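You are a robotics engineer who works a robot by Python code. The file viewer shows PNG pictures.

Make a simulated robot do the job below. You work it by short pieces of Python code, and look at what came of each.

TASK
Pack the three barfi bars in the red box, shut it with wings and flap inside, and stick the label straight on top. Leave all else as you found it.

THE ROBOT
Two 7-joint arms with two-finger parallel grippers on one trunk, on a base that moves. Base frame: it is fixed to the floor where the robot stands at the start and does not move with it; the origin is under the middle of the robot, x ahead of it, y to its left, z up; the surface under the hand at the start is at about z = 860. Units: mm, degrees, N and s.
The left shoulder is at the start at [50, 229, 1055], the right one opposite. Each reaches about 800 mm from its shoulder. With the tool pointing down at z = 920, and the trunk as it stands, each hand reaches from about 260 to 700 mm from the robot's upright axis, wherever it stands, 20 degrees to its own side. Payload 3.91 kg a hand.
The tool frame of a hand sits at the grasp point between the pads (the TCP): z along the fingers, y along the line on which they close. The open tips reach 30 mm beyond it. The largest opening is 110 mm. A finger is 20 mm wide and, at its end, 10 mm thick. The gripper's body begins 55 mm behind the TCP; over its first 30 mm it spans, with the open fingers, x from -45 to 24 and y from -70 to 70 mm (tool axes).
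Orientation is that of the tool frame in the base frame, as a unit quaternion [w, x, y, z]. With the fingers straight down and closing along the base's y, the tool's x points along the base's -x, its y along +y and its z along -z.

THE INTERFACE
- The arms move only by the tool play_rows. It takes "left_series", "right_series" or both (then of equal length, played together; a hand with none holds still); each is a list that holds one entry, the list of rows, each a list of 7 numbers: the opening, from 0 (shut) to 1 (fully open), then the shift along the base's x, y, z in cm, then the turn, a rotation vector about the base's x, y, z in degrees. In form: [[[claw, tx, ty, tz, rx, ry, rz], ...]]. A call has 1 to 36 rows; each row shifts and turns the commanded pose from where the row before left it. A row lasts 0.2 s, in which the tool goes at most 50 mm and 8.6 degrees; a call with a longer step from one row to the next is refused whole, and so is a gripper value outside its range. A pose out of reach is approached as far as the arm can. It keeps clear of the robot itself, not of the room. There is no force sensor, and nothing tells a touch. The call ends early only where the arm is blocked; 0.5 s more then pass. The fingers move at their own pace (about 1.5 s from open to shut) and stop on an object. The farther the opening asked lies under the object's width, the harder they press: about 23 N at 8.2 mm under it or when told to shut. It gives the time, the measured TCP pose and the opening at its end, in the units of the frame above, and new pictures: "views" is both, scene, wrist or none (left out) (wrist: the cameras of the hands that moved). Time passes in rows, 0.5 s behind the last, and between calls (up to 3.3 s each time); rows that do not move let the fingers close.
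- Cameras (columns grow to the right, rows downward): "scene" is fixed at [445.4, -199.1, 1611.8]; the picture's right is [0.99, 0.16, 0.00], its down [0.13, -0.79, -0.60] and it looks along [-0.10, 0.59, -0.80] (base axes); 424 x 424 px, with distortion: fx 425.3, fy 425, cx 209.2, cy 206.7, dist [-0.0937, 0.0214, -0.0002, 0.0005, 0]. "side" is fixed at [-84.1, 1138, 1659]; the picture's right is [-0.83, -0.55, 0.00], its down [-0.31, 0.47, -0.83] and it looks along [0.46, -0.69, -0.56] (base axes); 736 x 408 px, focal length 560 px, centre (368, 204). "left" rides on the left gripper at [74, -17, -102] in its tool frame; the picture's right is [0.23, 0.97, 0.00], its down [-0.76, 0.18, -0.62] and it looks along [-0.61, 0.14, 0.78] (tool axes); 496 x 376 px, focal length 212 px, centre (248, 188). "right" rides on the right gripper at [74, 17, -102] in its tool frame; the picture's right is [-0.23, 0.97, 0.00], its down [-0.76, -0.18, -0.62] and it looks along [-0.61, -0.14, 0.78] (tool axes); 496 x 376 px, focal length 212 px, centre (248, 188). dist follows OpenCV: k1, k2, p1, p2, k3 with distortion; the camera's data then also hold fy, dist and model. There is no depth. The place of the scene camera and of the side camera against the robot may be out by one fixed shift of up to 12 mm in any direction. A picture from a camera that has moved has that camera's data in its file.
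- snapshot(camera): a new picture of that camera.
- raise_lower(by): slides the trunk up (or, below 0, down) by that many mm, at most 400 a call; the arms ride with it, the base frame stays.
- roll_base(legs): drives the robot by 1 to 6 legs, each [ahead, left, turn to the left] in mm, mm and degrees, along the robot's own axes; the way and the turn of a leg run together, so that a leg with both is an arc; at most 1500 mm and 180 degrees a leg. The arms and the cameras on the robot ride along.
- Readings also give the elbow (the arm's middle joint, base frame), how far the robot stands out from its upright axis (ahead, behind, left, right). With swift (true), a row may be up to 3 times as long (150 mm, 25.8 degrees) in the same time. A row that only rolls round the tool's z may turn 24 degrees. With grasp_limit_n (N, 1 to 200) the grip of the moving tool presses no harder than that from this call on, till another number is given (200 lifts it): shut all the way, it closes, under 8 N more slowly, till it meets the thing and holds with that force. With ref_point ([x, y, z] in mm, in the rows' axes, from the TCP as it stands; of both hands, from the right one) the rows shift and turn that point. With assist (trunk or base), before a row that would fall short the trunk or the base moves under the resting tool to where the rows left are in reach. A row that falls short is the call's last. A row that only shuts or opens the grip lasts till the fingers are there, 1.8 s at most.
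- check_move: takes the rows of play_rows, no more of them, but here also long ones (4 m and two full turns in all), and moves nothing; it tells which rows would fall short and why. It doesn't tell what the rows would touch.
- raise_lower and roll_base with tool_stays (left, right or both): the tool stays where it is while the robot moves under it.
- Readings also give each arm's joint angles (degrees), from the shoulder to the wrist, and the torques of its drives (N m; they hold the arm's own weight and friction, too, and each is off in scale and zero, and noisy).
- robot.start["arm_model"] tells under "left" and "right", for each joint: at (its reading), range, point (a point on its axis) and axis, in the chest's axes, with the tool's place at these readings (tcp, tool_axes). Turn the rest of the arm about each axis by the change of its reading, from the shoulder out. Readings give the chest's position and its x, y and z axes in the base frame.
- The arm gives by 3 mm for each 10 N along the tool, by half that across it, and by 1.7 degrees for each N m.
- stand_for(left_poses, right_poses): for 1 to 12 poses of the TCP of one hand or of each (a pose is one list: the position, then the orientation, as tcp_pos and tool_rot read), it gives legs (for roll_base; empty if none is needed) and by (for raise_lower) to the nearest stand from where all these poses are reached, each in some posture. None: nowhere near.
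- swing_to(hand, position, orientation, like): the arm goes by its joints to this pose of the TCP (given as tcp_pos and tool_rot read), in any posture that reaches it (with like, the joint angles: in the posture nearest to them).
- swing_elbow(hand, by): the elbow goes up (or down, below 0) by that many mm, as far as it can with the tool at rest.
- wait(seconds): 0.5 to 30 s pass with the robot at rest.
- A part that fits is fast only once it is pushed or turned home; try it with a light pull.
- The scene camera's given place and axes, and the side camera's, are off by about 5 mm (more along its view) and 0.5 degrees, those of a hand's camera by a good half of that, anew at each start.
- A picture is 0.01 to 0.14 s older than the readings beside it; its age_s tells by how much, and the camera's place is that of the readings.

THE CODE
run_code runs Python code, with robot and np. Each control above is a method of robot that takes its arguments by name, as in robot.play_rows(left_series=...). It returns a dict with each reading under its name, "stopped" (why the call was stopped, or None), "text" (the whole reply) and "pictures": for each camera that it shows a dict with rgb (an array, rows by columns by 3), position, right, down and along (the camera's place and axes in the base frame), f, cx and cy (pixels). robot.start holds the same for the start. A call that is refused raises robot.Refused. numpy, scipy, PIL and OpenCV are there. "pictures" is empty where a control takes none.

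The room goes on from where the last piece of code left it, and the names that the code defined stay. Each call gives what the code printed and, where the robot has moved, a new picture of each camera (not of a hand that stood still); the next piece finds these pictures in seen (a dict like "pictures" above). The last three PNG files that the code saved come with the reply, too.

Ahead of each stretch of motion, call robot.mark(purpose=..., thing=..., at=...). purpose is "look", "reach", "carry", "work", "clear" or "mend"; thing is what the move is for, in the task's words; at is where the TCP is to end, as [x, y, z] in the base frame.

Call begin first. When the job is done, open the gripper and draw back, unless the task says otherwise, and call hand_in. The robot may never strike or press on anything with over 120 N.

Request:
begin()

```text
The code runs in /workdir/runs/start0.
clock: 0.0
left_tcp_pos: [480.7, 333.0, 1011.7]
left_tool_rot: [0.0, 0.0, 1.0, 0.0]
left_opening: 110.0
left_joint angles: [93.2, 54.2, -67.5, 88.1, 91.2, -115.2, 34.5]
left_joint torques: [13.05, -0.66, 5.39, 0.11, -0.1, 0.12, -0.12]
left_elbow: [246.5, 470.3, 1073.5]
right_tcp_pos: [416.3, -2.2, 996.7]
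right_tool_rot: [0.0, 0.0, 1.0, 0.0]
right_opening: 110.2
right_joint angles: [92.0, 12.0, -68.3, 92.7, -86.8, 111.9, -98.3]
right_joint torques: [11.94, -0.41, 6.08, 0.63, -0.01, 0.03, 0.07]
right_elbow: [356.7, -276.9, 1071.4]
trunk travel left (down, up): [-275.0, 228.0]
robot x, y, heading: [-2.0, 2.1, -0.1]
stands out: [528.0, 295.0, 538.0, 338.0]
chest position: [0.4, -1.2, 1054.7]
chest axes: [[1.0, 0.0, 0.0], [0.0, 1.0, 0.0], [0.0, 0.0, 1.0]]
at 0 s; pictures: scene, right, left, side
```

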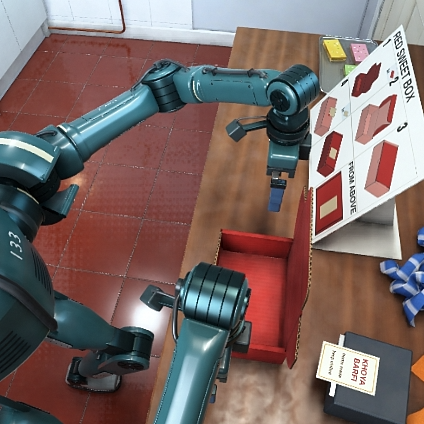

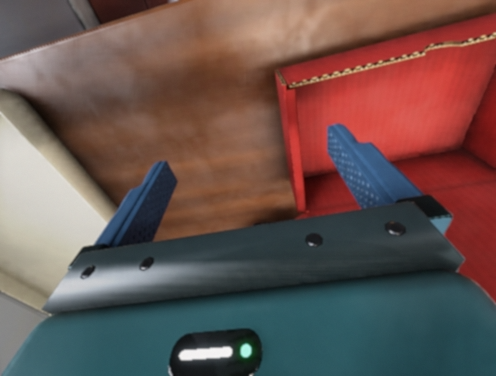

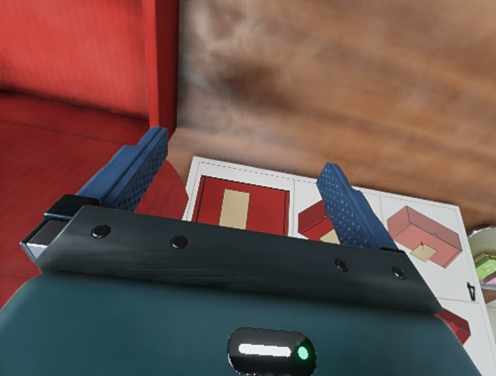

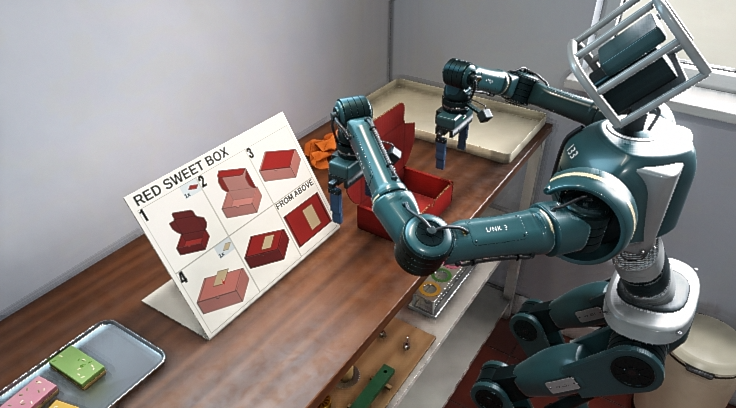

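```python
from PIL import Image
import cv2, json
print(robot.start.keys())
P=robot.start['pictures']
for k,v in P.items():
    print(k,{a:(b if a!='rgb' else b.shape) for a,b in v.items()})
def up(img,box,s,name):
    im=Image.fromarray(img).crop(box); im=im.resize((int(im.width*s),int(im.height*s)),Image.LANCZOS); im.save(name); return im
up(P['scene']['rgb'],(0,0,424,424),3,'a.png')
up(P['side']['rgb'],(110,90,370,350),5,'b.png')
up(P['side']['rgb'],(0,0,736,408),2,'c.png')
print(robot.start['arm_model'])
```

```text
dict_keys(['stopped', 'text', 'clock', 'left_tcp_pos', 'left_tool_rot', 'left_opening', 'left_joint angles', 'left_joint torques', 'left_elbow', 'right_tcp_pos', 'right_tool_rot', 'right_opening', 'right_joint angles', 'right_joint torques', 'right_elbow', 'trunk travel left (down, up)', 'robot x, y, heading', 'stands out', 'chest position', 'chest axes', 'pictures', 'arm_model'])
scene {'position': array([ 445.4, -199.1, 1611.8]), 'right': array([0.9868, 0.1618, 0.    ]), 'down': array([ 0.13  , -0.793 , -0.5952]), 'along': array([-0.0963,  0.5874, -0.8035]), 'f': 425.3, 'cx': 209.2, 'cy': 206.7, 'fy': 425.0, 'dist': array([-0.0937,  0.0214, -0.0002,  0.0005,  0.    ]), 'model': 'radial', 'age_s': 0.035, 'rgb': (424, 424, 3)}
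right {'position': array([ 342.2,   13.8, 1097.9]), 'right': array([2.279e-01, 9.736e-01, 9.000e-04]), 'down': array([ 0.7613, -0.1788,  0.6232]), 'along': array([ 0.607 , -0.1415, -0.782 ]), 'f': 211.8, 'cx': 248.0, 'cy': 188.0, 'age_s': 0.038, 'rgb': (376, 496, 3)}
left {'position': array([ 406.6,  313.9, 1114.4]), 'right': array([-0.2268,  0.9739,  0.0012]), 'down': array([0.7615, 0.1766, 0.6237]), 'along': array([ 0.6072,  0.1424, -0.7817]), 'f': 211.8, 'cx': 248.0, 'cy': 188.0, 'age_s': 0.046, 'rgb': (376, 496, 3)}
side {'position': array([ -84.1, 1138. , 1659. ]), 'right': array([-0.8347, -0.5506,  0.    ]), 'down': array([-0.3079,  0.4667, -0.8291]), 'along': array([ 0.4565, -0.6921, -0.5591]), 'f': 560.5, 'cx': 368.0, 'cy': 204.0, 'age_s': 0.028, 'rgb': (408, 736, 3)}
{'left': {'at': [93.18, 54.17, -67.47, 88.06, 91.17, -115.17, 34.53], 'range': [[-66.0, 170.0], [-23.0, 147.0], [-147.0, 147.0], [2.0, 144.0], [-164.0, 164.0], [-115.0, 115.0], [-172.0, 172.0]], 'point': [[50.0, 164.6, 0.0], [50.0, 229.0, 0.0], [104.4, 304.4, 3.0], [245.7, 469.5, 18.5], [328.5, 436.9, 59.7], [480.7, 332.3, 146.4], [480.6, 332.3, 91.4]], 'axis': [[0.0, -1.0, 0.0], [-0.0554, 0.0, 0.9985], [-0.5844, -0.8108, -0.0324], [0.3614, -0.2243, -0.905], [-0.7459, 0.5128, -0.425], [-0.5667, -0.8239, 0.0004], [0.0005, 0.0002, 1.0]], 'slides': [False, False, False, False, False, False, False], 'tcp': [480.6, 332.2, -43.6], 'tool_axes': [[-1.0, -0.0001, 0.0005], [-0.0001, 1.0, -0.0002], [-0.0005, -0.0002, -1.0]]}, 'right': {'at': [92.04, 11.97, -68.34, 92.67, -86.78, 111.95, -98.29], 'range': [[-66.0, 170.0], [-23.0, 147.0], [-147.0, 147.0], [2.0, 144.0], [-164.0, 164.0], [-115.0, 115.0], [-172.0, 172.0]], 'point': [[50.0, -164.6, 0.0], [50.0, -229.0, 0.0], [140.9, -248.3, 3.2], [356.7, -275.1, 18.3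], [389.2, -190.3, 55.2], [416.5, -3.0, 131.4], [416.5, -3.0, 76.4]], 'axis': [[0.0, -1.0, 0.0], [0.0355, 0.0, -0.9994], [0.9777, -0.2073, 0.0348], [-0.1095, -0.3611, 0.9261], [0.1338, 0.9179, 0.3737], [-0.9895, 0.1442, -0.0001], [0.0, -0.0001, -1.0]], 'slides': [False, False, False, False, False, False, False], 'tcp': [416.5, -3.0, -58.6], 'tool_axes': [[-1.0, 0.0, 0.0], [0.0, 1.0, -0.0001], [0.0, -0.0001, -1.0]]}}
at 0 s; pictures: a.png, b.png, c.png
```

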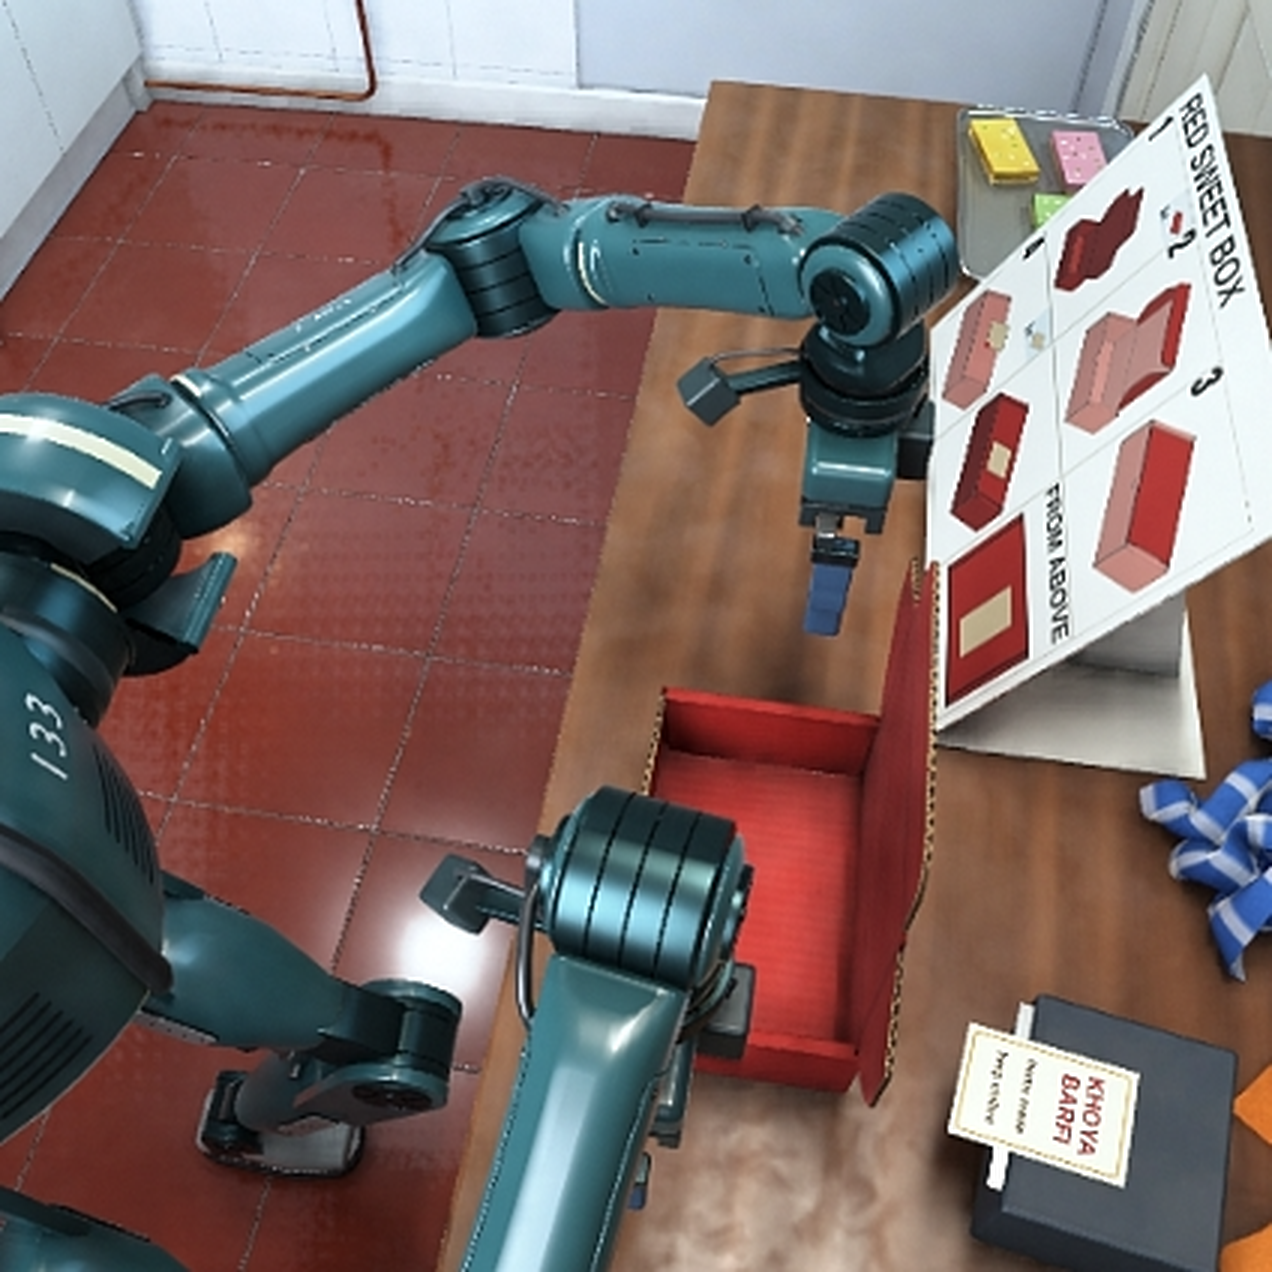

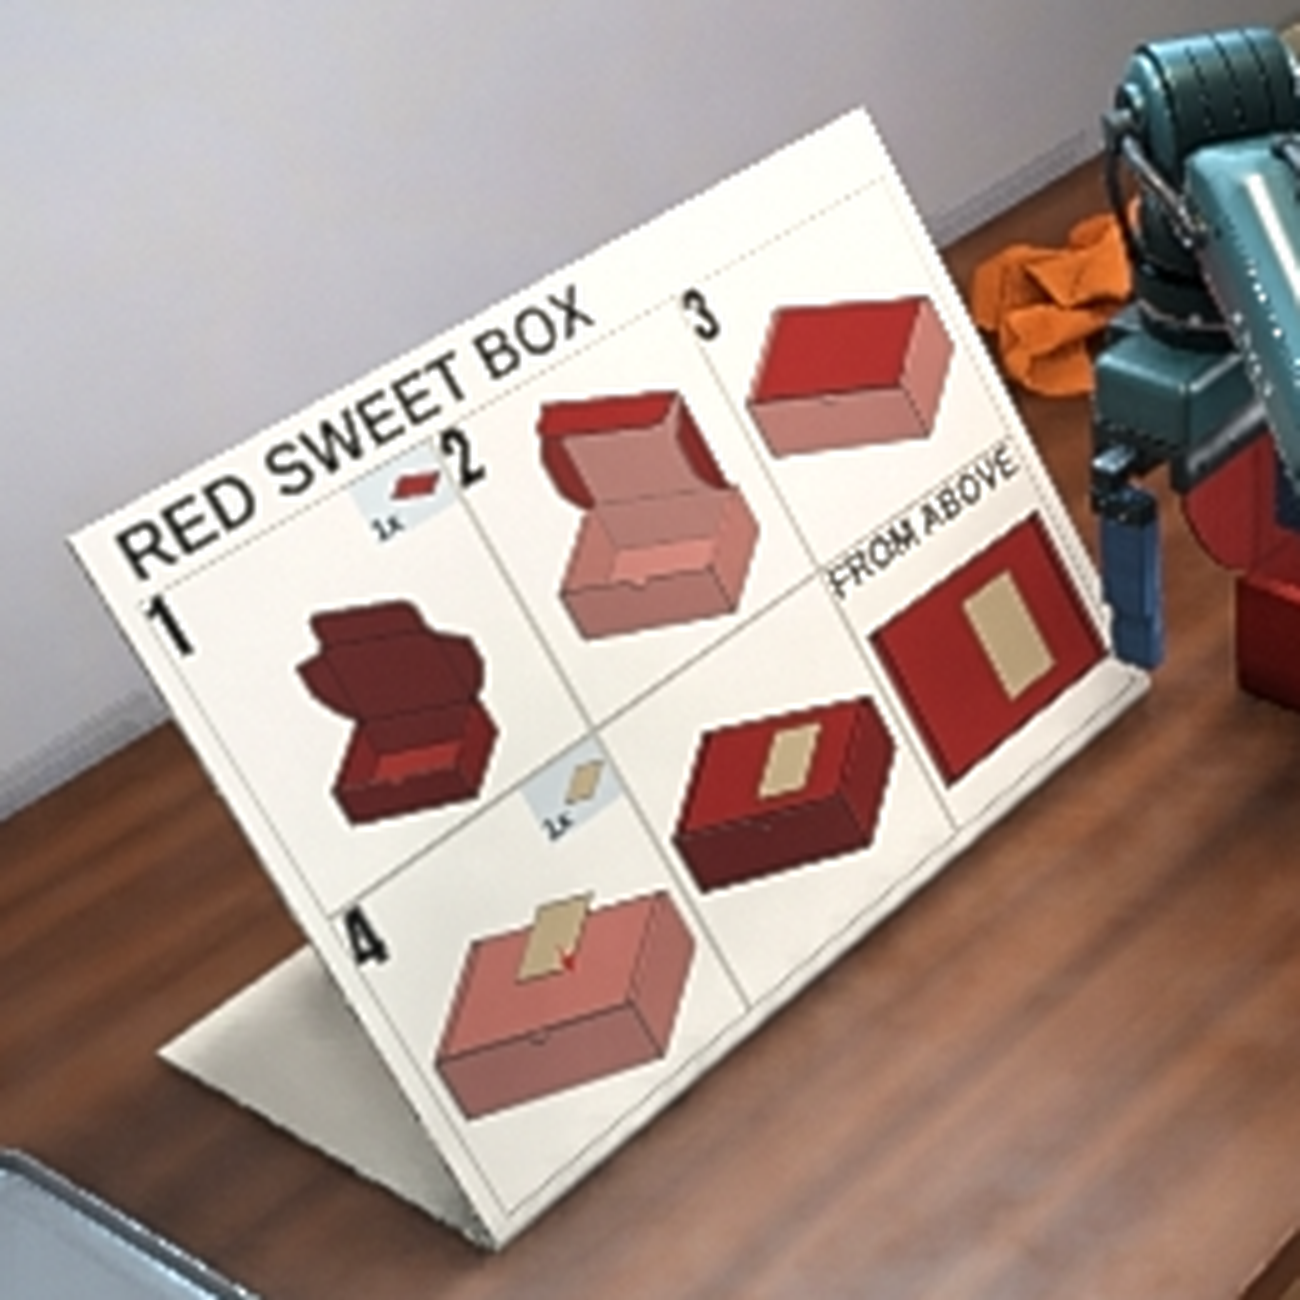

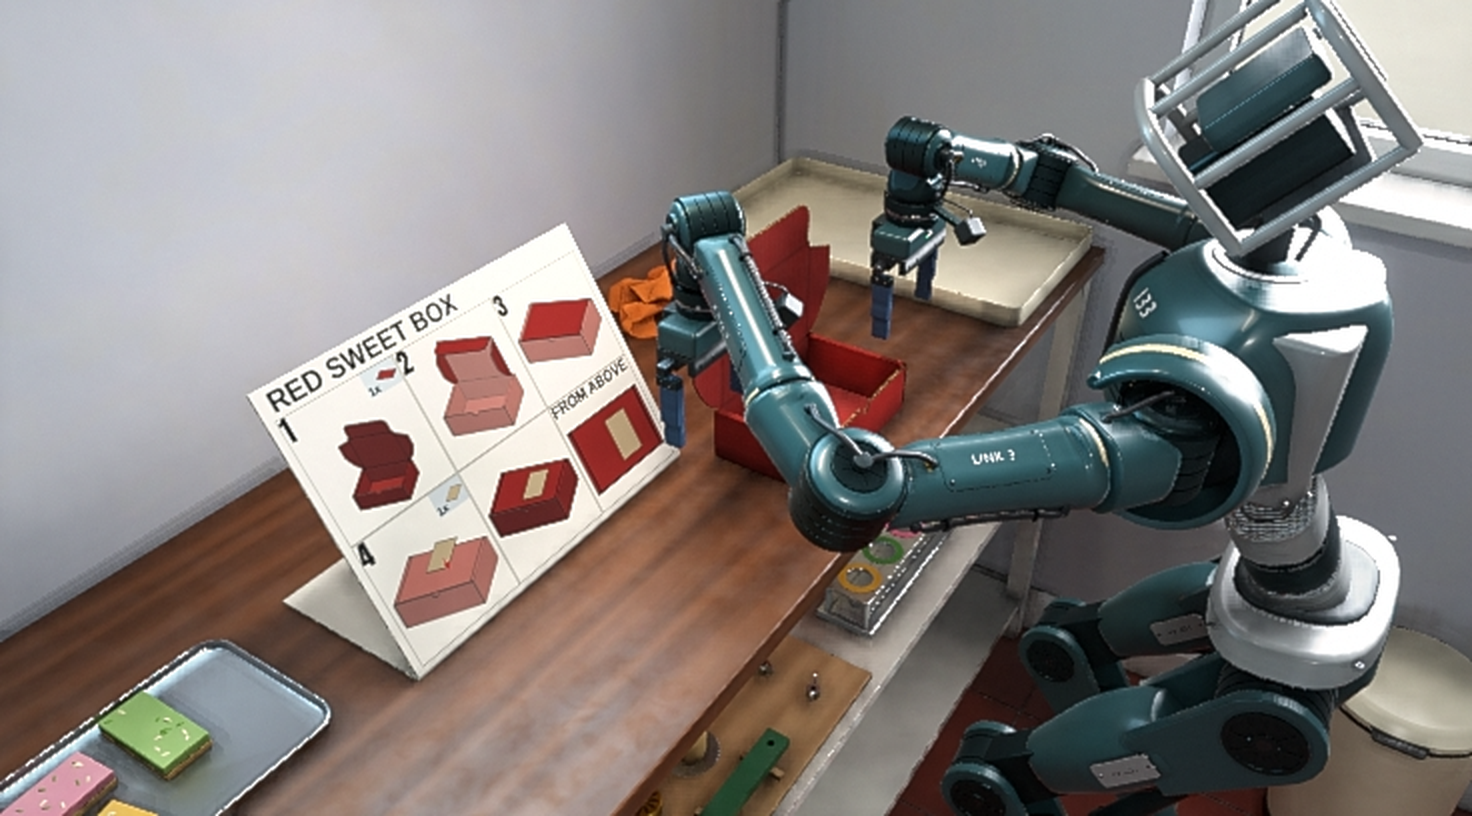

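```python
from scipy.spatial.transform import Rotation as Rot
from scipy.optimize import least_squares
from PIL import ImageDraw
def ray(c,u,v):
    fy=c.get('fy',c['f'])
    if 'dist' in c and c['dist'] is not None:
        K=np.array([[c['f'],0,c['cx']],[0,fy,c['cy']],[0,0,1.]])
        x,y=cv2.undistortPointsIter(np.array([[[u,v]]],float),K,np.array(c['dist'],float),None,None,(3,50,1e-9))[0,0]
    else:
        x=(u-c['cx'])/c['f']; y=(v-c['cy'])/fy
    d=np.array(c['along'])+x*np.array(c['right'])+y*np.array(c['down'])
    return np.array(c['position'],float), d/np.linalg.norm(d)
def onz(c,u,v,z):
    o,d=ray(c,u,v); return o+d*(z-o[2])/d[2]
def onplane(c,u,v,p,n):
    o,d=ray(c,u,v); return o+d*np.dot(np.array(p)-o,n)/np.dot(d,n)
def proj(c,p):
    q=np.array(p,float)-c['position']; z=q@c['along']; x=q@c['right']/z; y=q@c['down']/z
    if 'dist' in c and c['dist'] is not None:
        k1,k2,p1,p2,k3=c['dist']; r2=x*x+y*y; s=1+k1*r2+k2*r2**2+k3*r2**3
        x,y=x*s+2*p1*x*y+p2*(r2+2*x*x), y*s+p1*(r2+2*y*y)+2*p2*x*y
    return np.array([c['cx']+c['f']*x,c['cy']+c.get('fy',c['f'])*y])
def tri(*obs):
    A=np.zeros((3,3));b=np.zeros(3);R=[]
    for c,u,v in obs:
        o,d=ray(c,u,v);M=np.eye(3)-np.outer(d,d);A+=M;b+=M@o;R.append((o,M))
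    p=np.linalg.solve(A,b); return p,[round(float(np.linalg.norm(M@(p-o))),1) for o,M in R]
def crop(c,box,s,name,step=10,pts=None,lines=None,gamma=1.0):
    img=c['rgb'] if isinstance(c,dict) else c
    if gamma!=1: img=(255*(img/255.)**gamma).astype(np.uint8)
    im=Image.fromarray(img).crop(box); im=im.resize((int(im.width*s),int(im.height*s)),Image.BICUBIC)
    d=ImageDraw.Draw(im)
    X=lambda u:(u+.5-box[0])*s; Y=lambda v:(v+.5-box[1])*s
    for u in range((box[0]//step+1)*step,box[2],step):
        d.line([(X(u),0),(X(u),8)],fill=(255,255,0)); d.text((X(u)+2,8),str(u),fill=(255,255,0))
    for v in range((box[1]//step+1)*step,box[3],step):
        d.line([(0,Y(v)),(8,Y(v))],fill=(255,255,0)); d.text((10,Y(v)-5),str(v),fill=(255,255,0))
    for p in (pts or []):
        u,v=proj(c,p); d.ellipse([X(u)-3,Y(v)-3,X(u)+3,Y(v)+3],outline=(0,255,0))
    for l in (lines or []):
        col=(0,255,255)
        for a,b in zip(l[:-1],l[1:]):
            a=np.array(a,float);b=np.array(b,float)
            q=[proj(c,a+(b-a)*t) for t in np.linspace(0,1,8) if (a+(b-a)*t-c['position'])@c['along']>5]
            if len(q)>1: d.line([(X(u),Y(v)) for u,v in q],fill=col)
    im.save(name); return im
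def avg(cam,n=6):
    L=[robot.snapshot(camera=cam) for i in range(n)]
    L=[(l['pictures'][cam] if 'pictures' in l else l) for l in L]
    c=dict(L[-1]); c['rgb']=np.mean([l['rgb'] for l in L],0).round().astype(np.uint8); return c
S0=avg('scene'); D0=avg('side'); L0=avg('left'); R0=avg('right')
crop(S0,(200,170,340,390),6,'a.png',gamma=.8)
crop(D0,(330,80,480,250),7,'b.png',gamma=.8)
crop(S0,(304,320,424,424),9,'c.png')
```

```text
at 0 s; pictures: a.png, b.png, c.png
```

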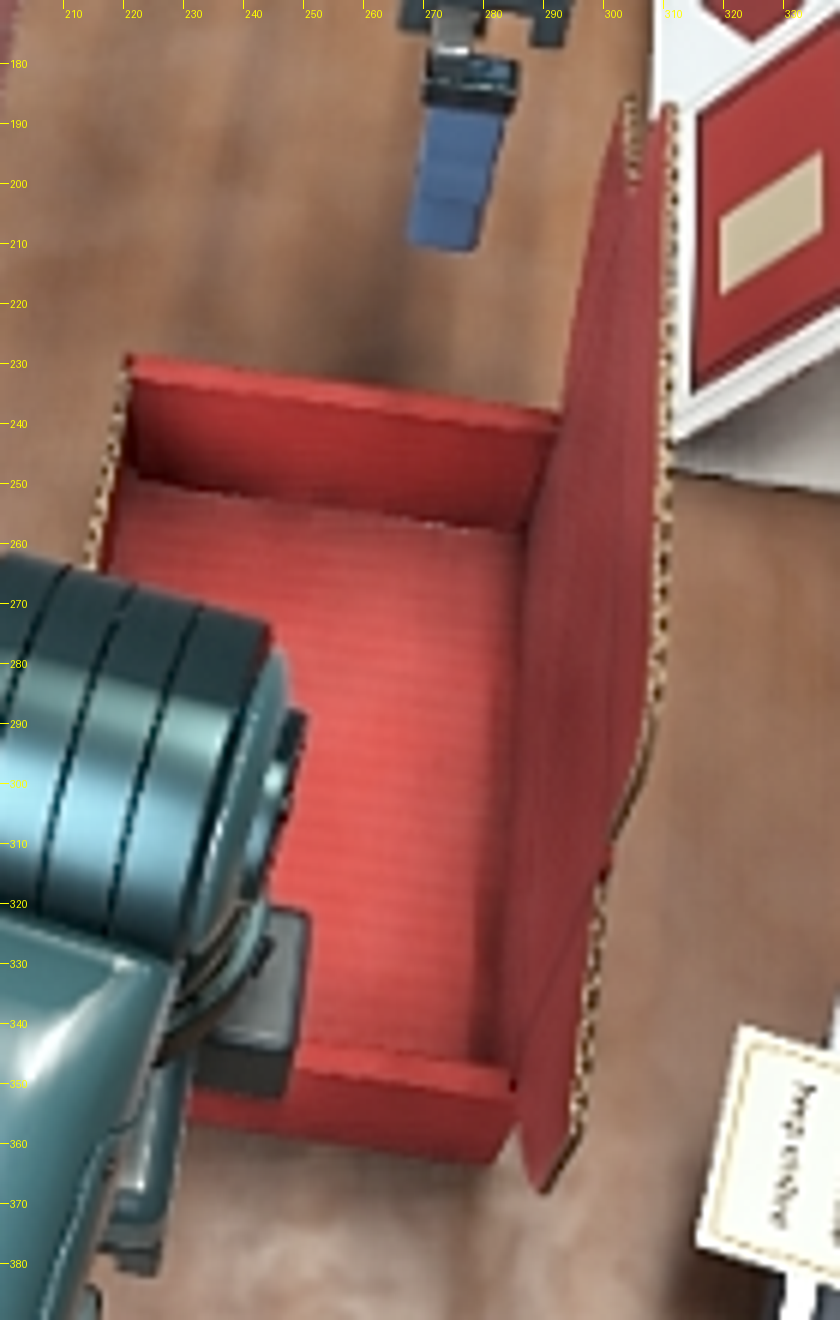

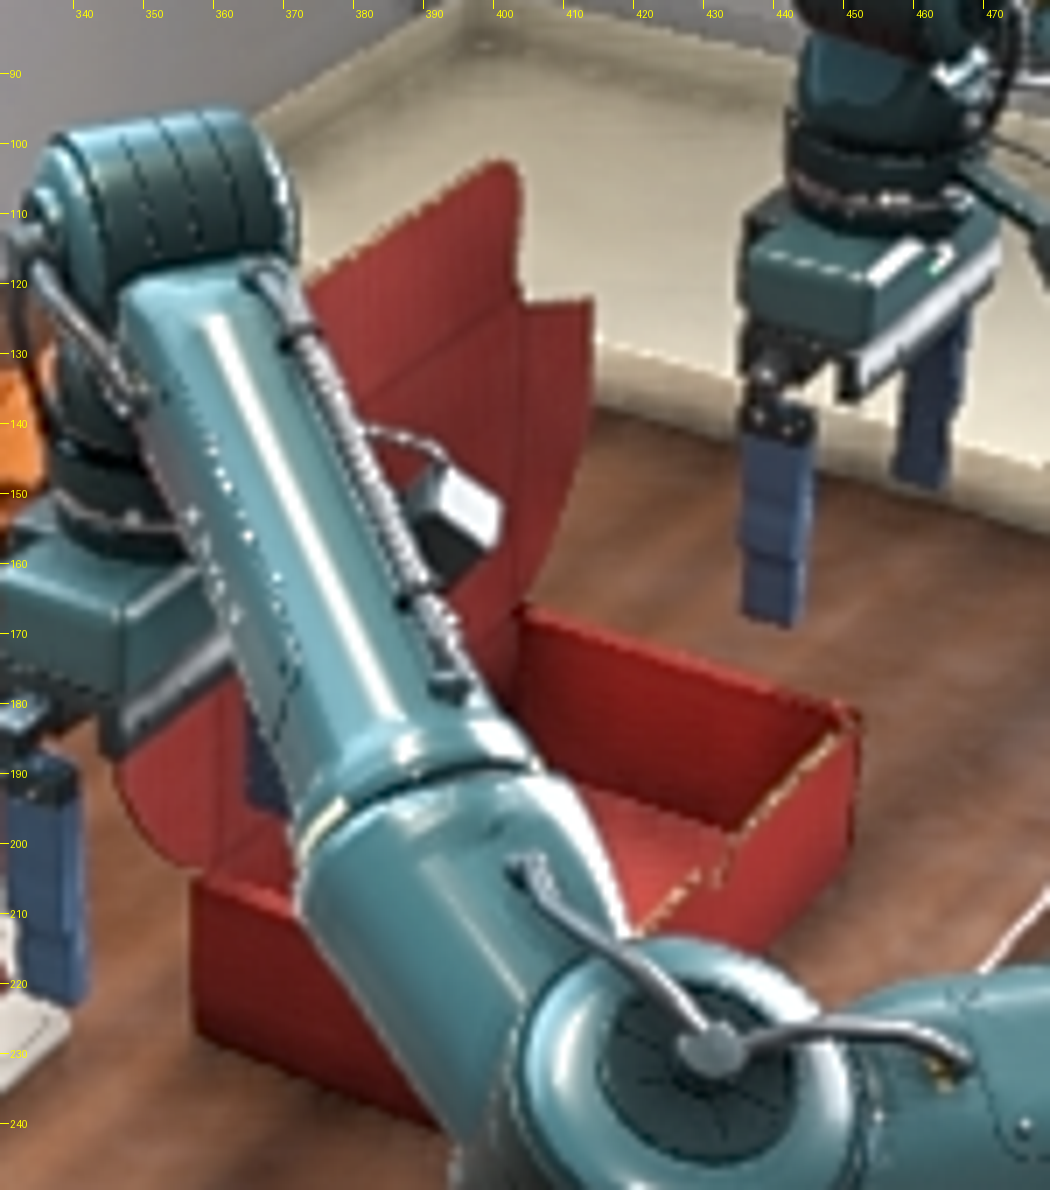

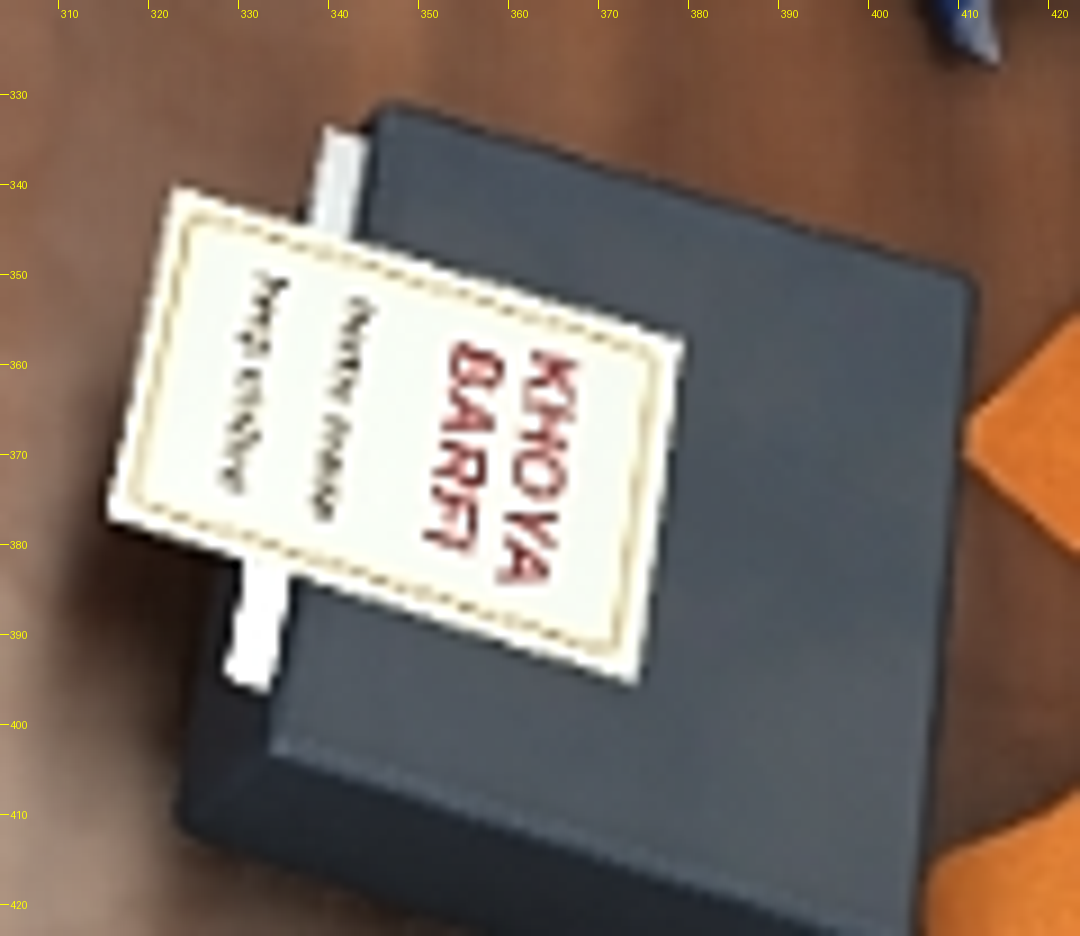

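```python
crop(S0,(310,25,390,105),12,'a.png')
crop(D0,(0,310,180,408),7,'b.png')
crop(R0,(248,0,496,250),5,'c.png',step=20)
for n,o in dict(
 BL_top=[(S0,292.5,238),(D0,357,204.5)],
 BR_top=[(S0,285,348.5),(D0,404.5,165.5)],
 BR_bot=[(S0,282,363),],
 FR_top=[(D0,452.3,181),(R0,274.5,69)],
 flapR=[(S0,307,290),(D0,402,102.5)],
 wingR=[(S0,290,368),(D0,414.3,122.3)],
 wingR2=[(S0,296,358),(D0,414.3,122.3)],
 ).items():
    if len(o)>1: print(n,tri(*o))
for n,o in dict(BRb=(S0,282,363),BLb=(D0,357.5,226),FLin=(S0,221,249),BLin=(S0,287,258)).items(): print(n,onz(*o,860))
```

```text
BL_top (array([531.46979194, 251.59238347, 930.18292496]), [0.3, 0.3])
BR_top (array([530.02156119,  36.61831552, 931.30487271]), [0.6, 0.6])
FR_top (array([384.27425262,  29.23324265, 925.73919296]), [10.7, 10.7])
flapR (array([ 532.01356243,   55.25016629, 1112.20739236]), [0.9, 0.9])
wingR (array([ 531.89529261,  -20.41949105, 1028.61268076]), [5.3, 5.3])
wingR2 (array([ 532.78498449,  -10.02480313, 1034.51708776]), [0.6, 0.6])
BRb [536.05880998  34.93083933 860.        ]
BLb [537.18888993 242.00273012 860.        ]
FLin [396.65117615 247.80070972 860.        ]
BLin [531.89195447 248.18433621 860.        ]
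at 0 s; pictures: a.png, b.png, c.png
```

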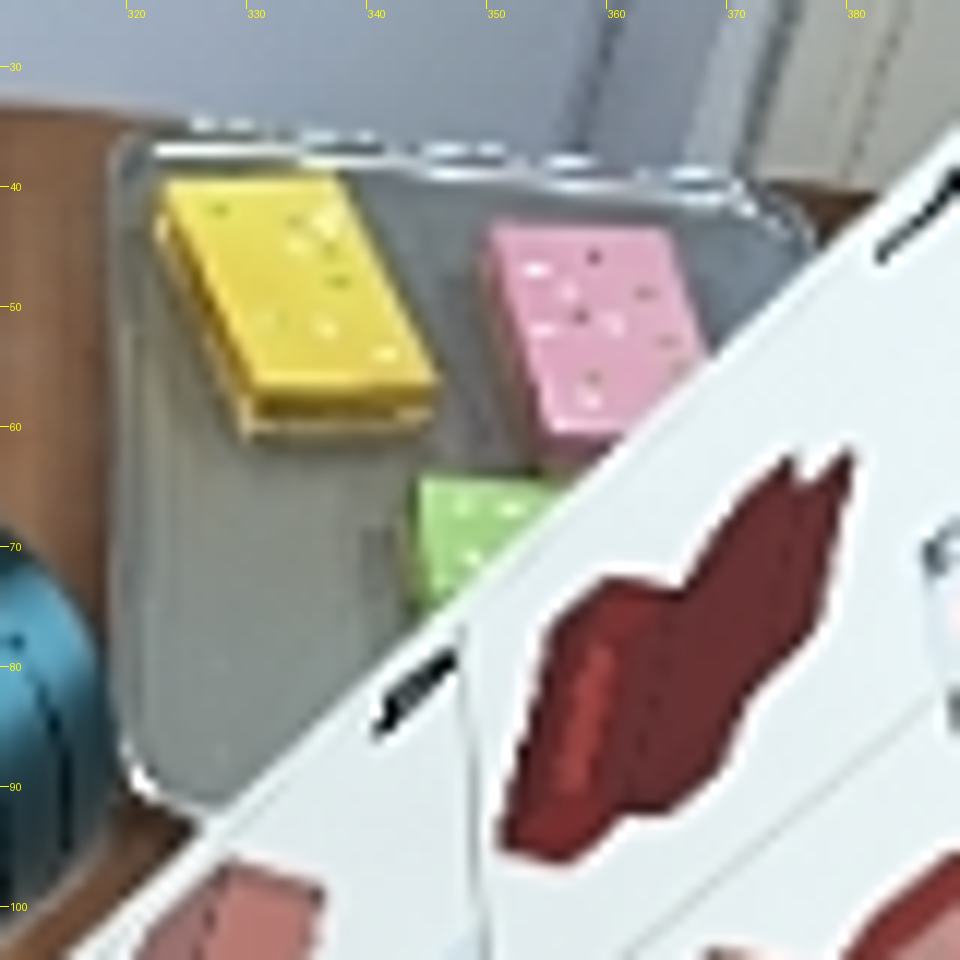

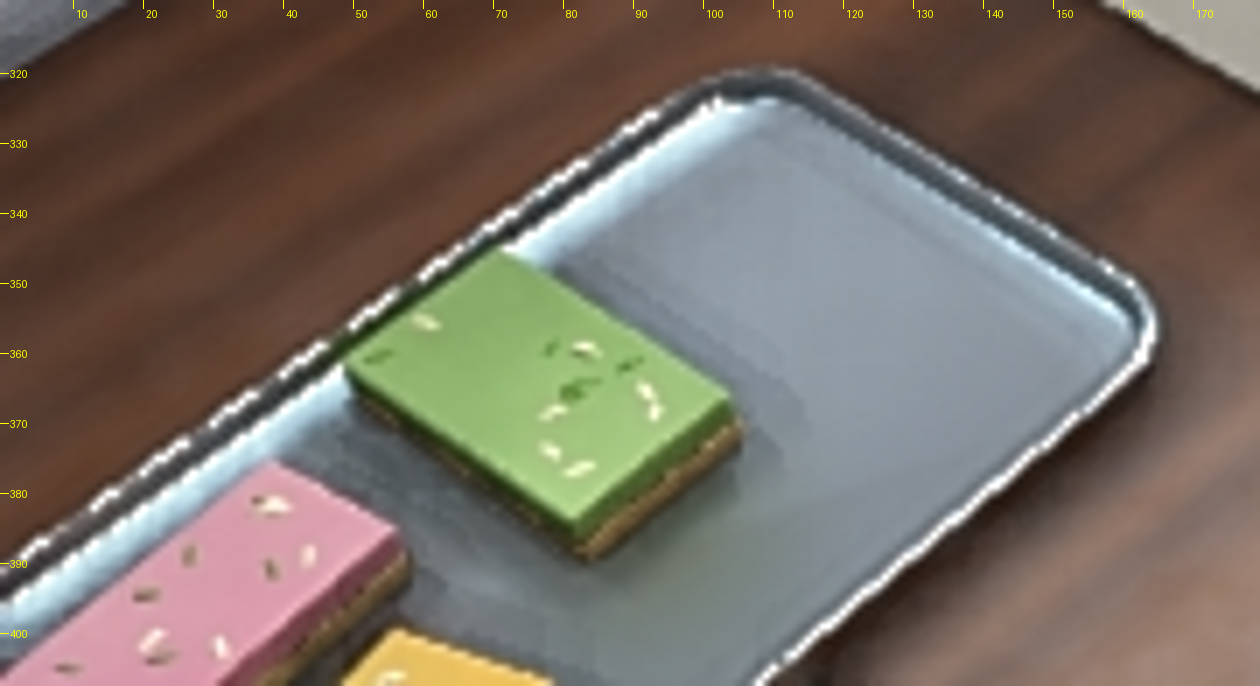

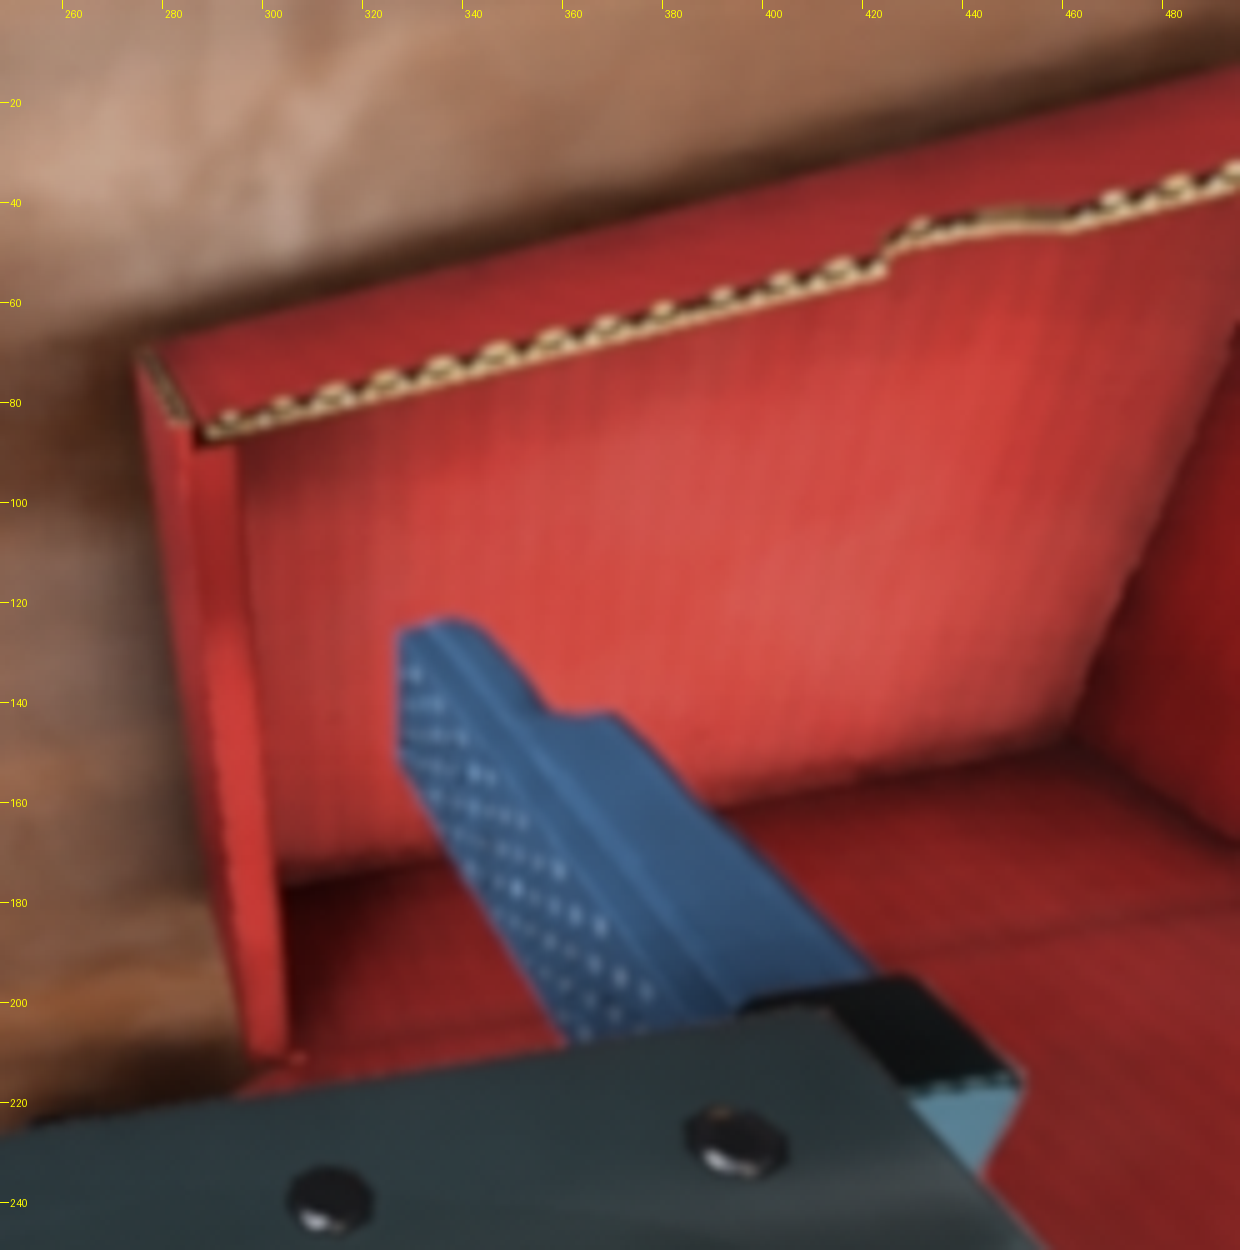

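```python
np.set_printoptions(precision=1,suppress=True)
print('FRtop',tri((D0,452.3,181),(R0,285,84)))
print('FRbot',onz(R0,274.5,69,860))
print('BRtop',tri((S0,285,348.5),(D0,404.5,165.5),(R0,297,211.5)))
print('BR in bot',onz(R0,304,176.5,863),'BL in bot',onz(R0,461,148,863))
for z in (925,930):
  print(z,'R0 rim',onz(R0,287,86,z),onz(R0,424,54,z),onz(R0,462,44,z),onz(R0,495,34,z),onz(R0,297,211.5,z),onz(R0,305,211,z))
  print(z,'S0 rim',onz(S0,220.5,228.7,z),onz(S0,292.5,238,z),onz(S0,285,348.5,z),onz(S0,214,264,z),onz(S0,249,343.3,z))
print('bars')
print('pink',tri((S0,355.3,60.3),(D0,56.5,385.5)))
print('green',tri((S0,344.5,64.3),(D0,81.5,384)))
print('yellow',tri((S0,345.8,56),(D0,56.5,399.3)))
for z in (880,):
    print('Y',[onz(S0,*p,z) for p in [(323,39.3),(337.5,39),(346,56.3),(330.5,56.7)]])
    print('P',[onz(S0,*p,z) for p in [(350.3,43),(365,43.5),(355.3,60.3)]],[onz(D0,*p,z) for p in [(38,375),(56.5,385.5)]])
    print('G',[onz(D0,*p,z) for p in [(70.5,344.5),(103.5,366),(81.5,384),(48.3,361.3)]])
print('card',tri((S0,401.5,25),(D0,123.5,197)),tri((S0,310,244),(D0,340,226)),onz(D0,209,340,860),onz(D0,142,300.5,860),onz(S0,401,259,860), onz(D0,340,226,860))
print('table edge',onz(S0,237,27,860),onz(S0,147,420,860),onz(D0,551,125,860),onz(D0,310,405,860))
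for z in (900,920,940): print('label',z,[onz(S0,*p,z) for p in [(322.8,340.2),(379.5,357.3),(374,395.5),(315.3,377)]])
crop(L0,(0,0,496,376),2.5,'a.png',step=20)
crop(R0,(0,0,496,376),2.5,'b.png',step=20)
```

```text
FRtop (array([389.3,  33.2, 927.9]), [4.5, 4.5])
FRbot [385.9  30.8 860. ]
BRtop (array([529.3,  33.5, 926.5]), [5.1, 3.2, 6.9])
BR in bot [522.5  50.  863. ] BL in bot [523.2 241.5 863. ]
925 R0 rim [387.3  33.6 925. ] [388.5 128.6 925. ] [388.1 152.1 925. ] [386.9 171.3 925. ] [522.8  29.3 925. ] [524.   38.3 925. ]
925 S0 rim [393.3 254.2 925. ] [532.4 255.2 925. ] [531.4  39.1 925. ] [392.9 175.5 925. ] [472.4  38.7 925. ]
930 R0 rim [386.  33. 930.] [387.2 125.3 930. ] [386.7 148.1 930. ] [385.6 166.7 930. ] [517.5  28.9 930. ] [518.8  37.6 930. ]
930 S0 rim [393.6 250.9 930. ] [531.7 251.9 930. ] [530.8  37.3 930. ] [393.3 172.8 930. ] [472.2  36.9 930. ]
bars
pink (array([688.9, 919.4, 887.5]), [5.8, 5.8])
green (array([656.9, 894.4, 886.9]), [5.5, 5.5])
yellow (array([662.1, 935.4, 888.3]), [5.4, 5.4])
Y [array([ 602.2, 1033.7,  880. ]), array([ 647.5, 1044.5,  880. ]), array([670.1, 953.7, 880. ]), array([623.7, 942.5, 880. ])]
P [array([ 686.6, 1029.6,  880. ]), array([ 732.5, 1036.2,  880. ]), array([697. , 938.3, 880. ])] [array([735.1, 921.6, 880. ]), array([688.4, 916.8, 880. ])]
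G [array([751.2, 850.7, 880. ]), array([658.5, 848. , 880. ]), array([656.1, 891.9, 880. ]), array([748.4, 894.9, 880. ])]
card (array([ 715.2,  696.4, 1131.6]), [4.0, 4.0]) (array([569.6, 277.9, 872. ]), [6.1, 6.1]) [566.  693.8 860. ] [758.4 694.3 860. ] [765.5 282.2 860. ] [572.4 265.2 860. ]
table edge [ 326.4 1090.3  860. ] [325.1 -94.4 860. ] [ 326.7 -556.   860. ] [319.4 701.6 860. ]
label 900 [array([597.9,  71.9, 900. ]), array([694.2,  55.8, 900. ]), array([682.1,  -8.5, 900. ]), array([586.9,   7.7, 900. ])]
label 920 [array([593.6,  64.3, 920. ]), array([687.2,  48.7, 920. ]), array([675.4, -13.8, 920. ]), array([582.9,   1.9, 920. ])]
label 940 [array([589.3,  56.7, 940. ]), array([680.2,  41.5, 940. ]), array([668.8, -19.2, 940. ]), array([578.9,  -4. , 940. ])]
at 0 s; pictures: a.png, b.png
```

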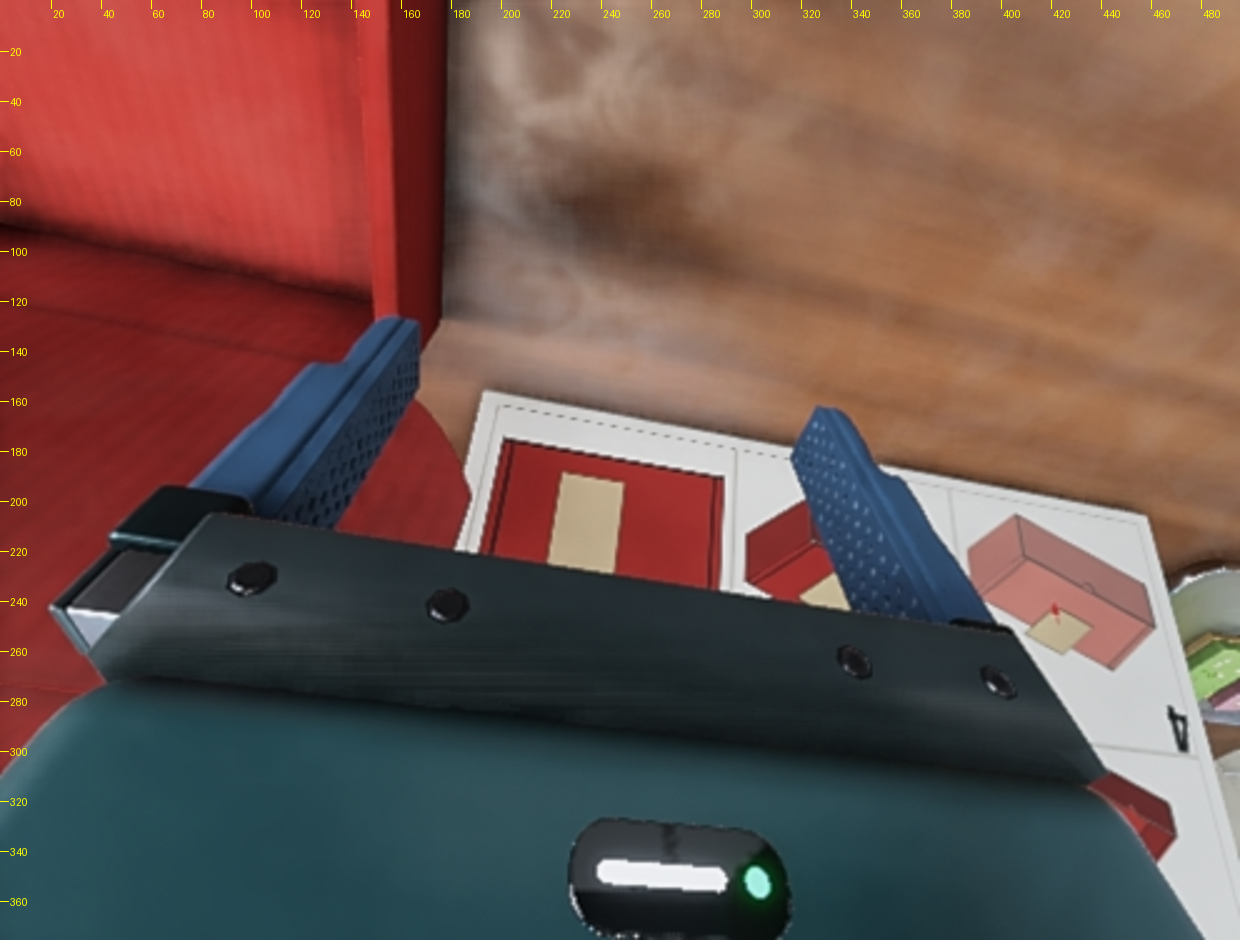

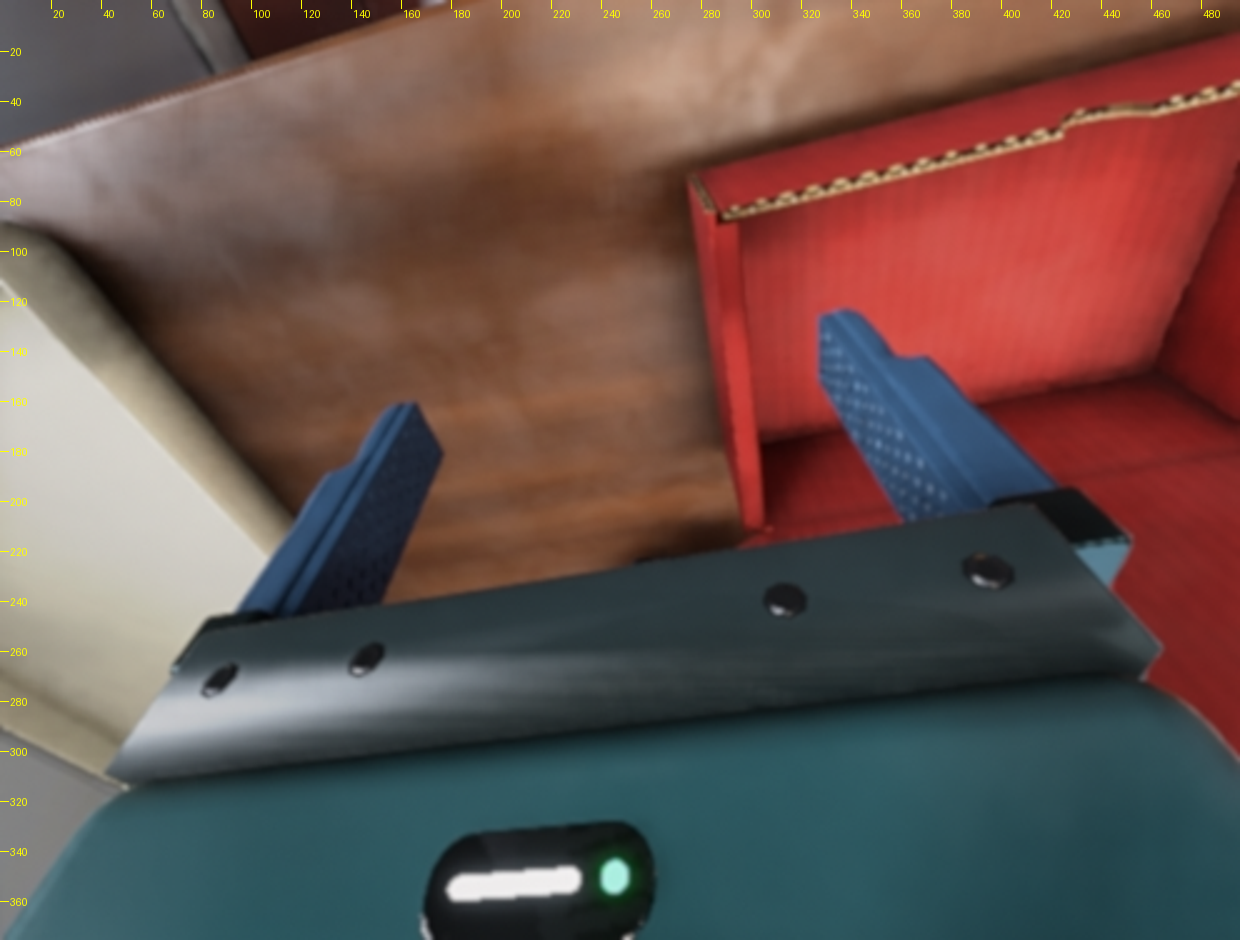

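```python
b=onz(S0,323,411,860);print(b)
for z in (900,910,920,930,940,950): print(z,onz(S0,333.5,403,z),onz(S0,346,331,z),onz(S0,412,350.5,z))
print('foot',onz(S0,120,385,0),onz(S0,66,385,0))
print('knee',tri((S0,145,345),(D0,485,385)),tri((S0,152,345),(D0,472,385)))
def Rz(a): return Rot.from_euler('z',a,degrees=True)
def Ry(a): return Rot.from_euler('y',a,degrees=True)
def Rx(a): return Rot.from_euler('x',a,degrees=True)
RD=Rot.from_quat([0,1,0,0]) # down
def q(R): x,y,z,w=R.as_quat(); return [w,x,y,z]
def fromq(a): return Rot.from_quat([a[1],a[2],a[3],a[0]])
def pose(p,R): return [float(a) for a in list(p)+q(R)]
poses=[pose((636,993,895),Rz(-76)*RD),pose((712,978,895),Rz(-84)*RD),pose((703,871,895),Rz(0)*RD),
       pose((457,80,897),RD),pose((457,200,897),RD)]
for sel in ([0,1,2,3,4],[0,1,2],[2,3]):
    r=robot.stand_for(left_poses=[poses[i] for i in sel]); print(sel,r['text'] if 'text' in r else r)
crop(D0,(400,200,736,408),4,'a.png',step=20,gamma=.7)
crop(S0,(0,220,220,424),5,'b.png',step=20,gamma=.7)
```

```text
[609.3 -34.9 860. ]
900 [617.  -29.1 900. ] [638.   94.4 900. ] [751.2  75.4 900. ]
910 [614.6 -31.5 910. ] [635.3  90.2 910. ] [746.9  71.6 910. ]
920 [612.1 -33.9 920. ] [632.6  86.1 920. ] [742.6  67.7 920. ]
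930 [609.7 -36.3 930. ] [629.8  82.  930. ] [738.3  63.9 930. ]
940 [607.3 -38.7 940. ] [627.1  77.9 940. ] [734.  60. 940.]
950 [604.9 -41.1 950. ] [624.4  73.7 950. ] [729.7  56.1 950. ]
foot [ 61.6 125.2   0. ] [-135.2   88.7    0. ]
knee (array([195.7, 157.8, 420.7]), [6.6, 6.6]) (array([220.4, 166.5, 411.2]), [0.7, 0.7])
[0, 1, 2, 3, 4] legs: None
by: None
[0, 1, 2] legs: [[0.0, 825.0, 0.0], [0.0, 0.0, -60.0]]
by: 0.0
[2, 3] legs: [[0.0, 525.0, 0.0], [0.0, 0.0, -60.0]]
by: 0.0
at 0 s; pictures: scene, side, a.png, b.png
```

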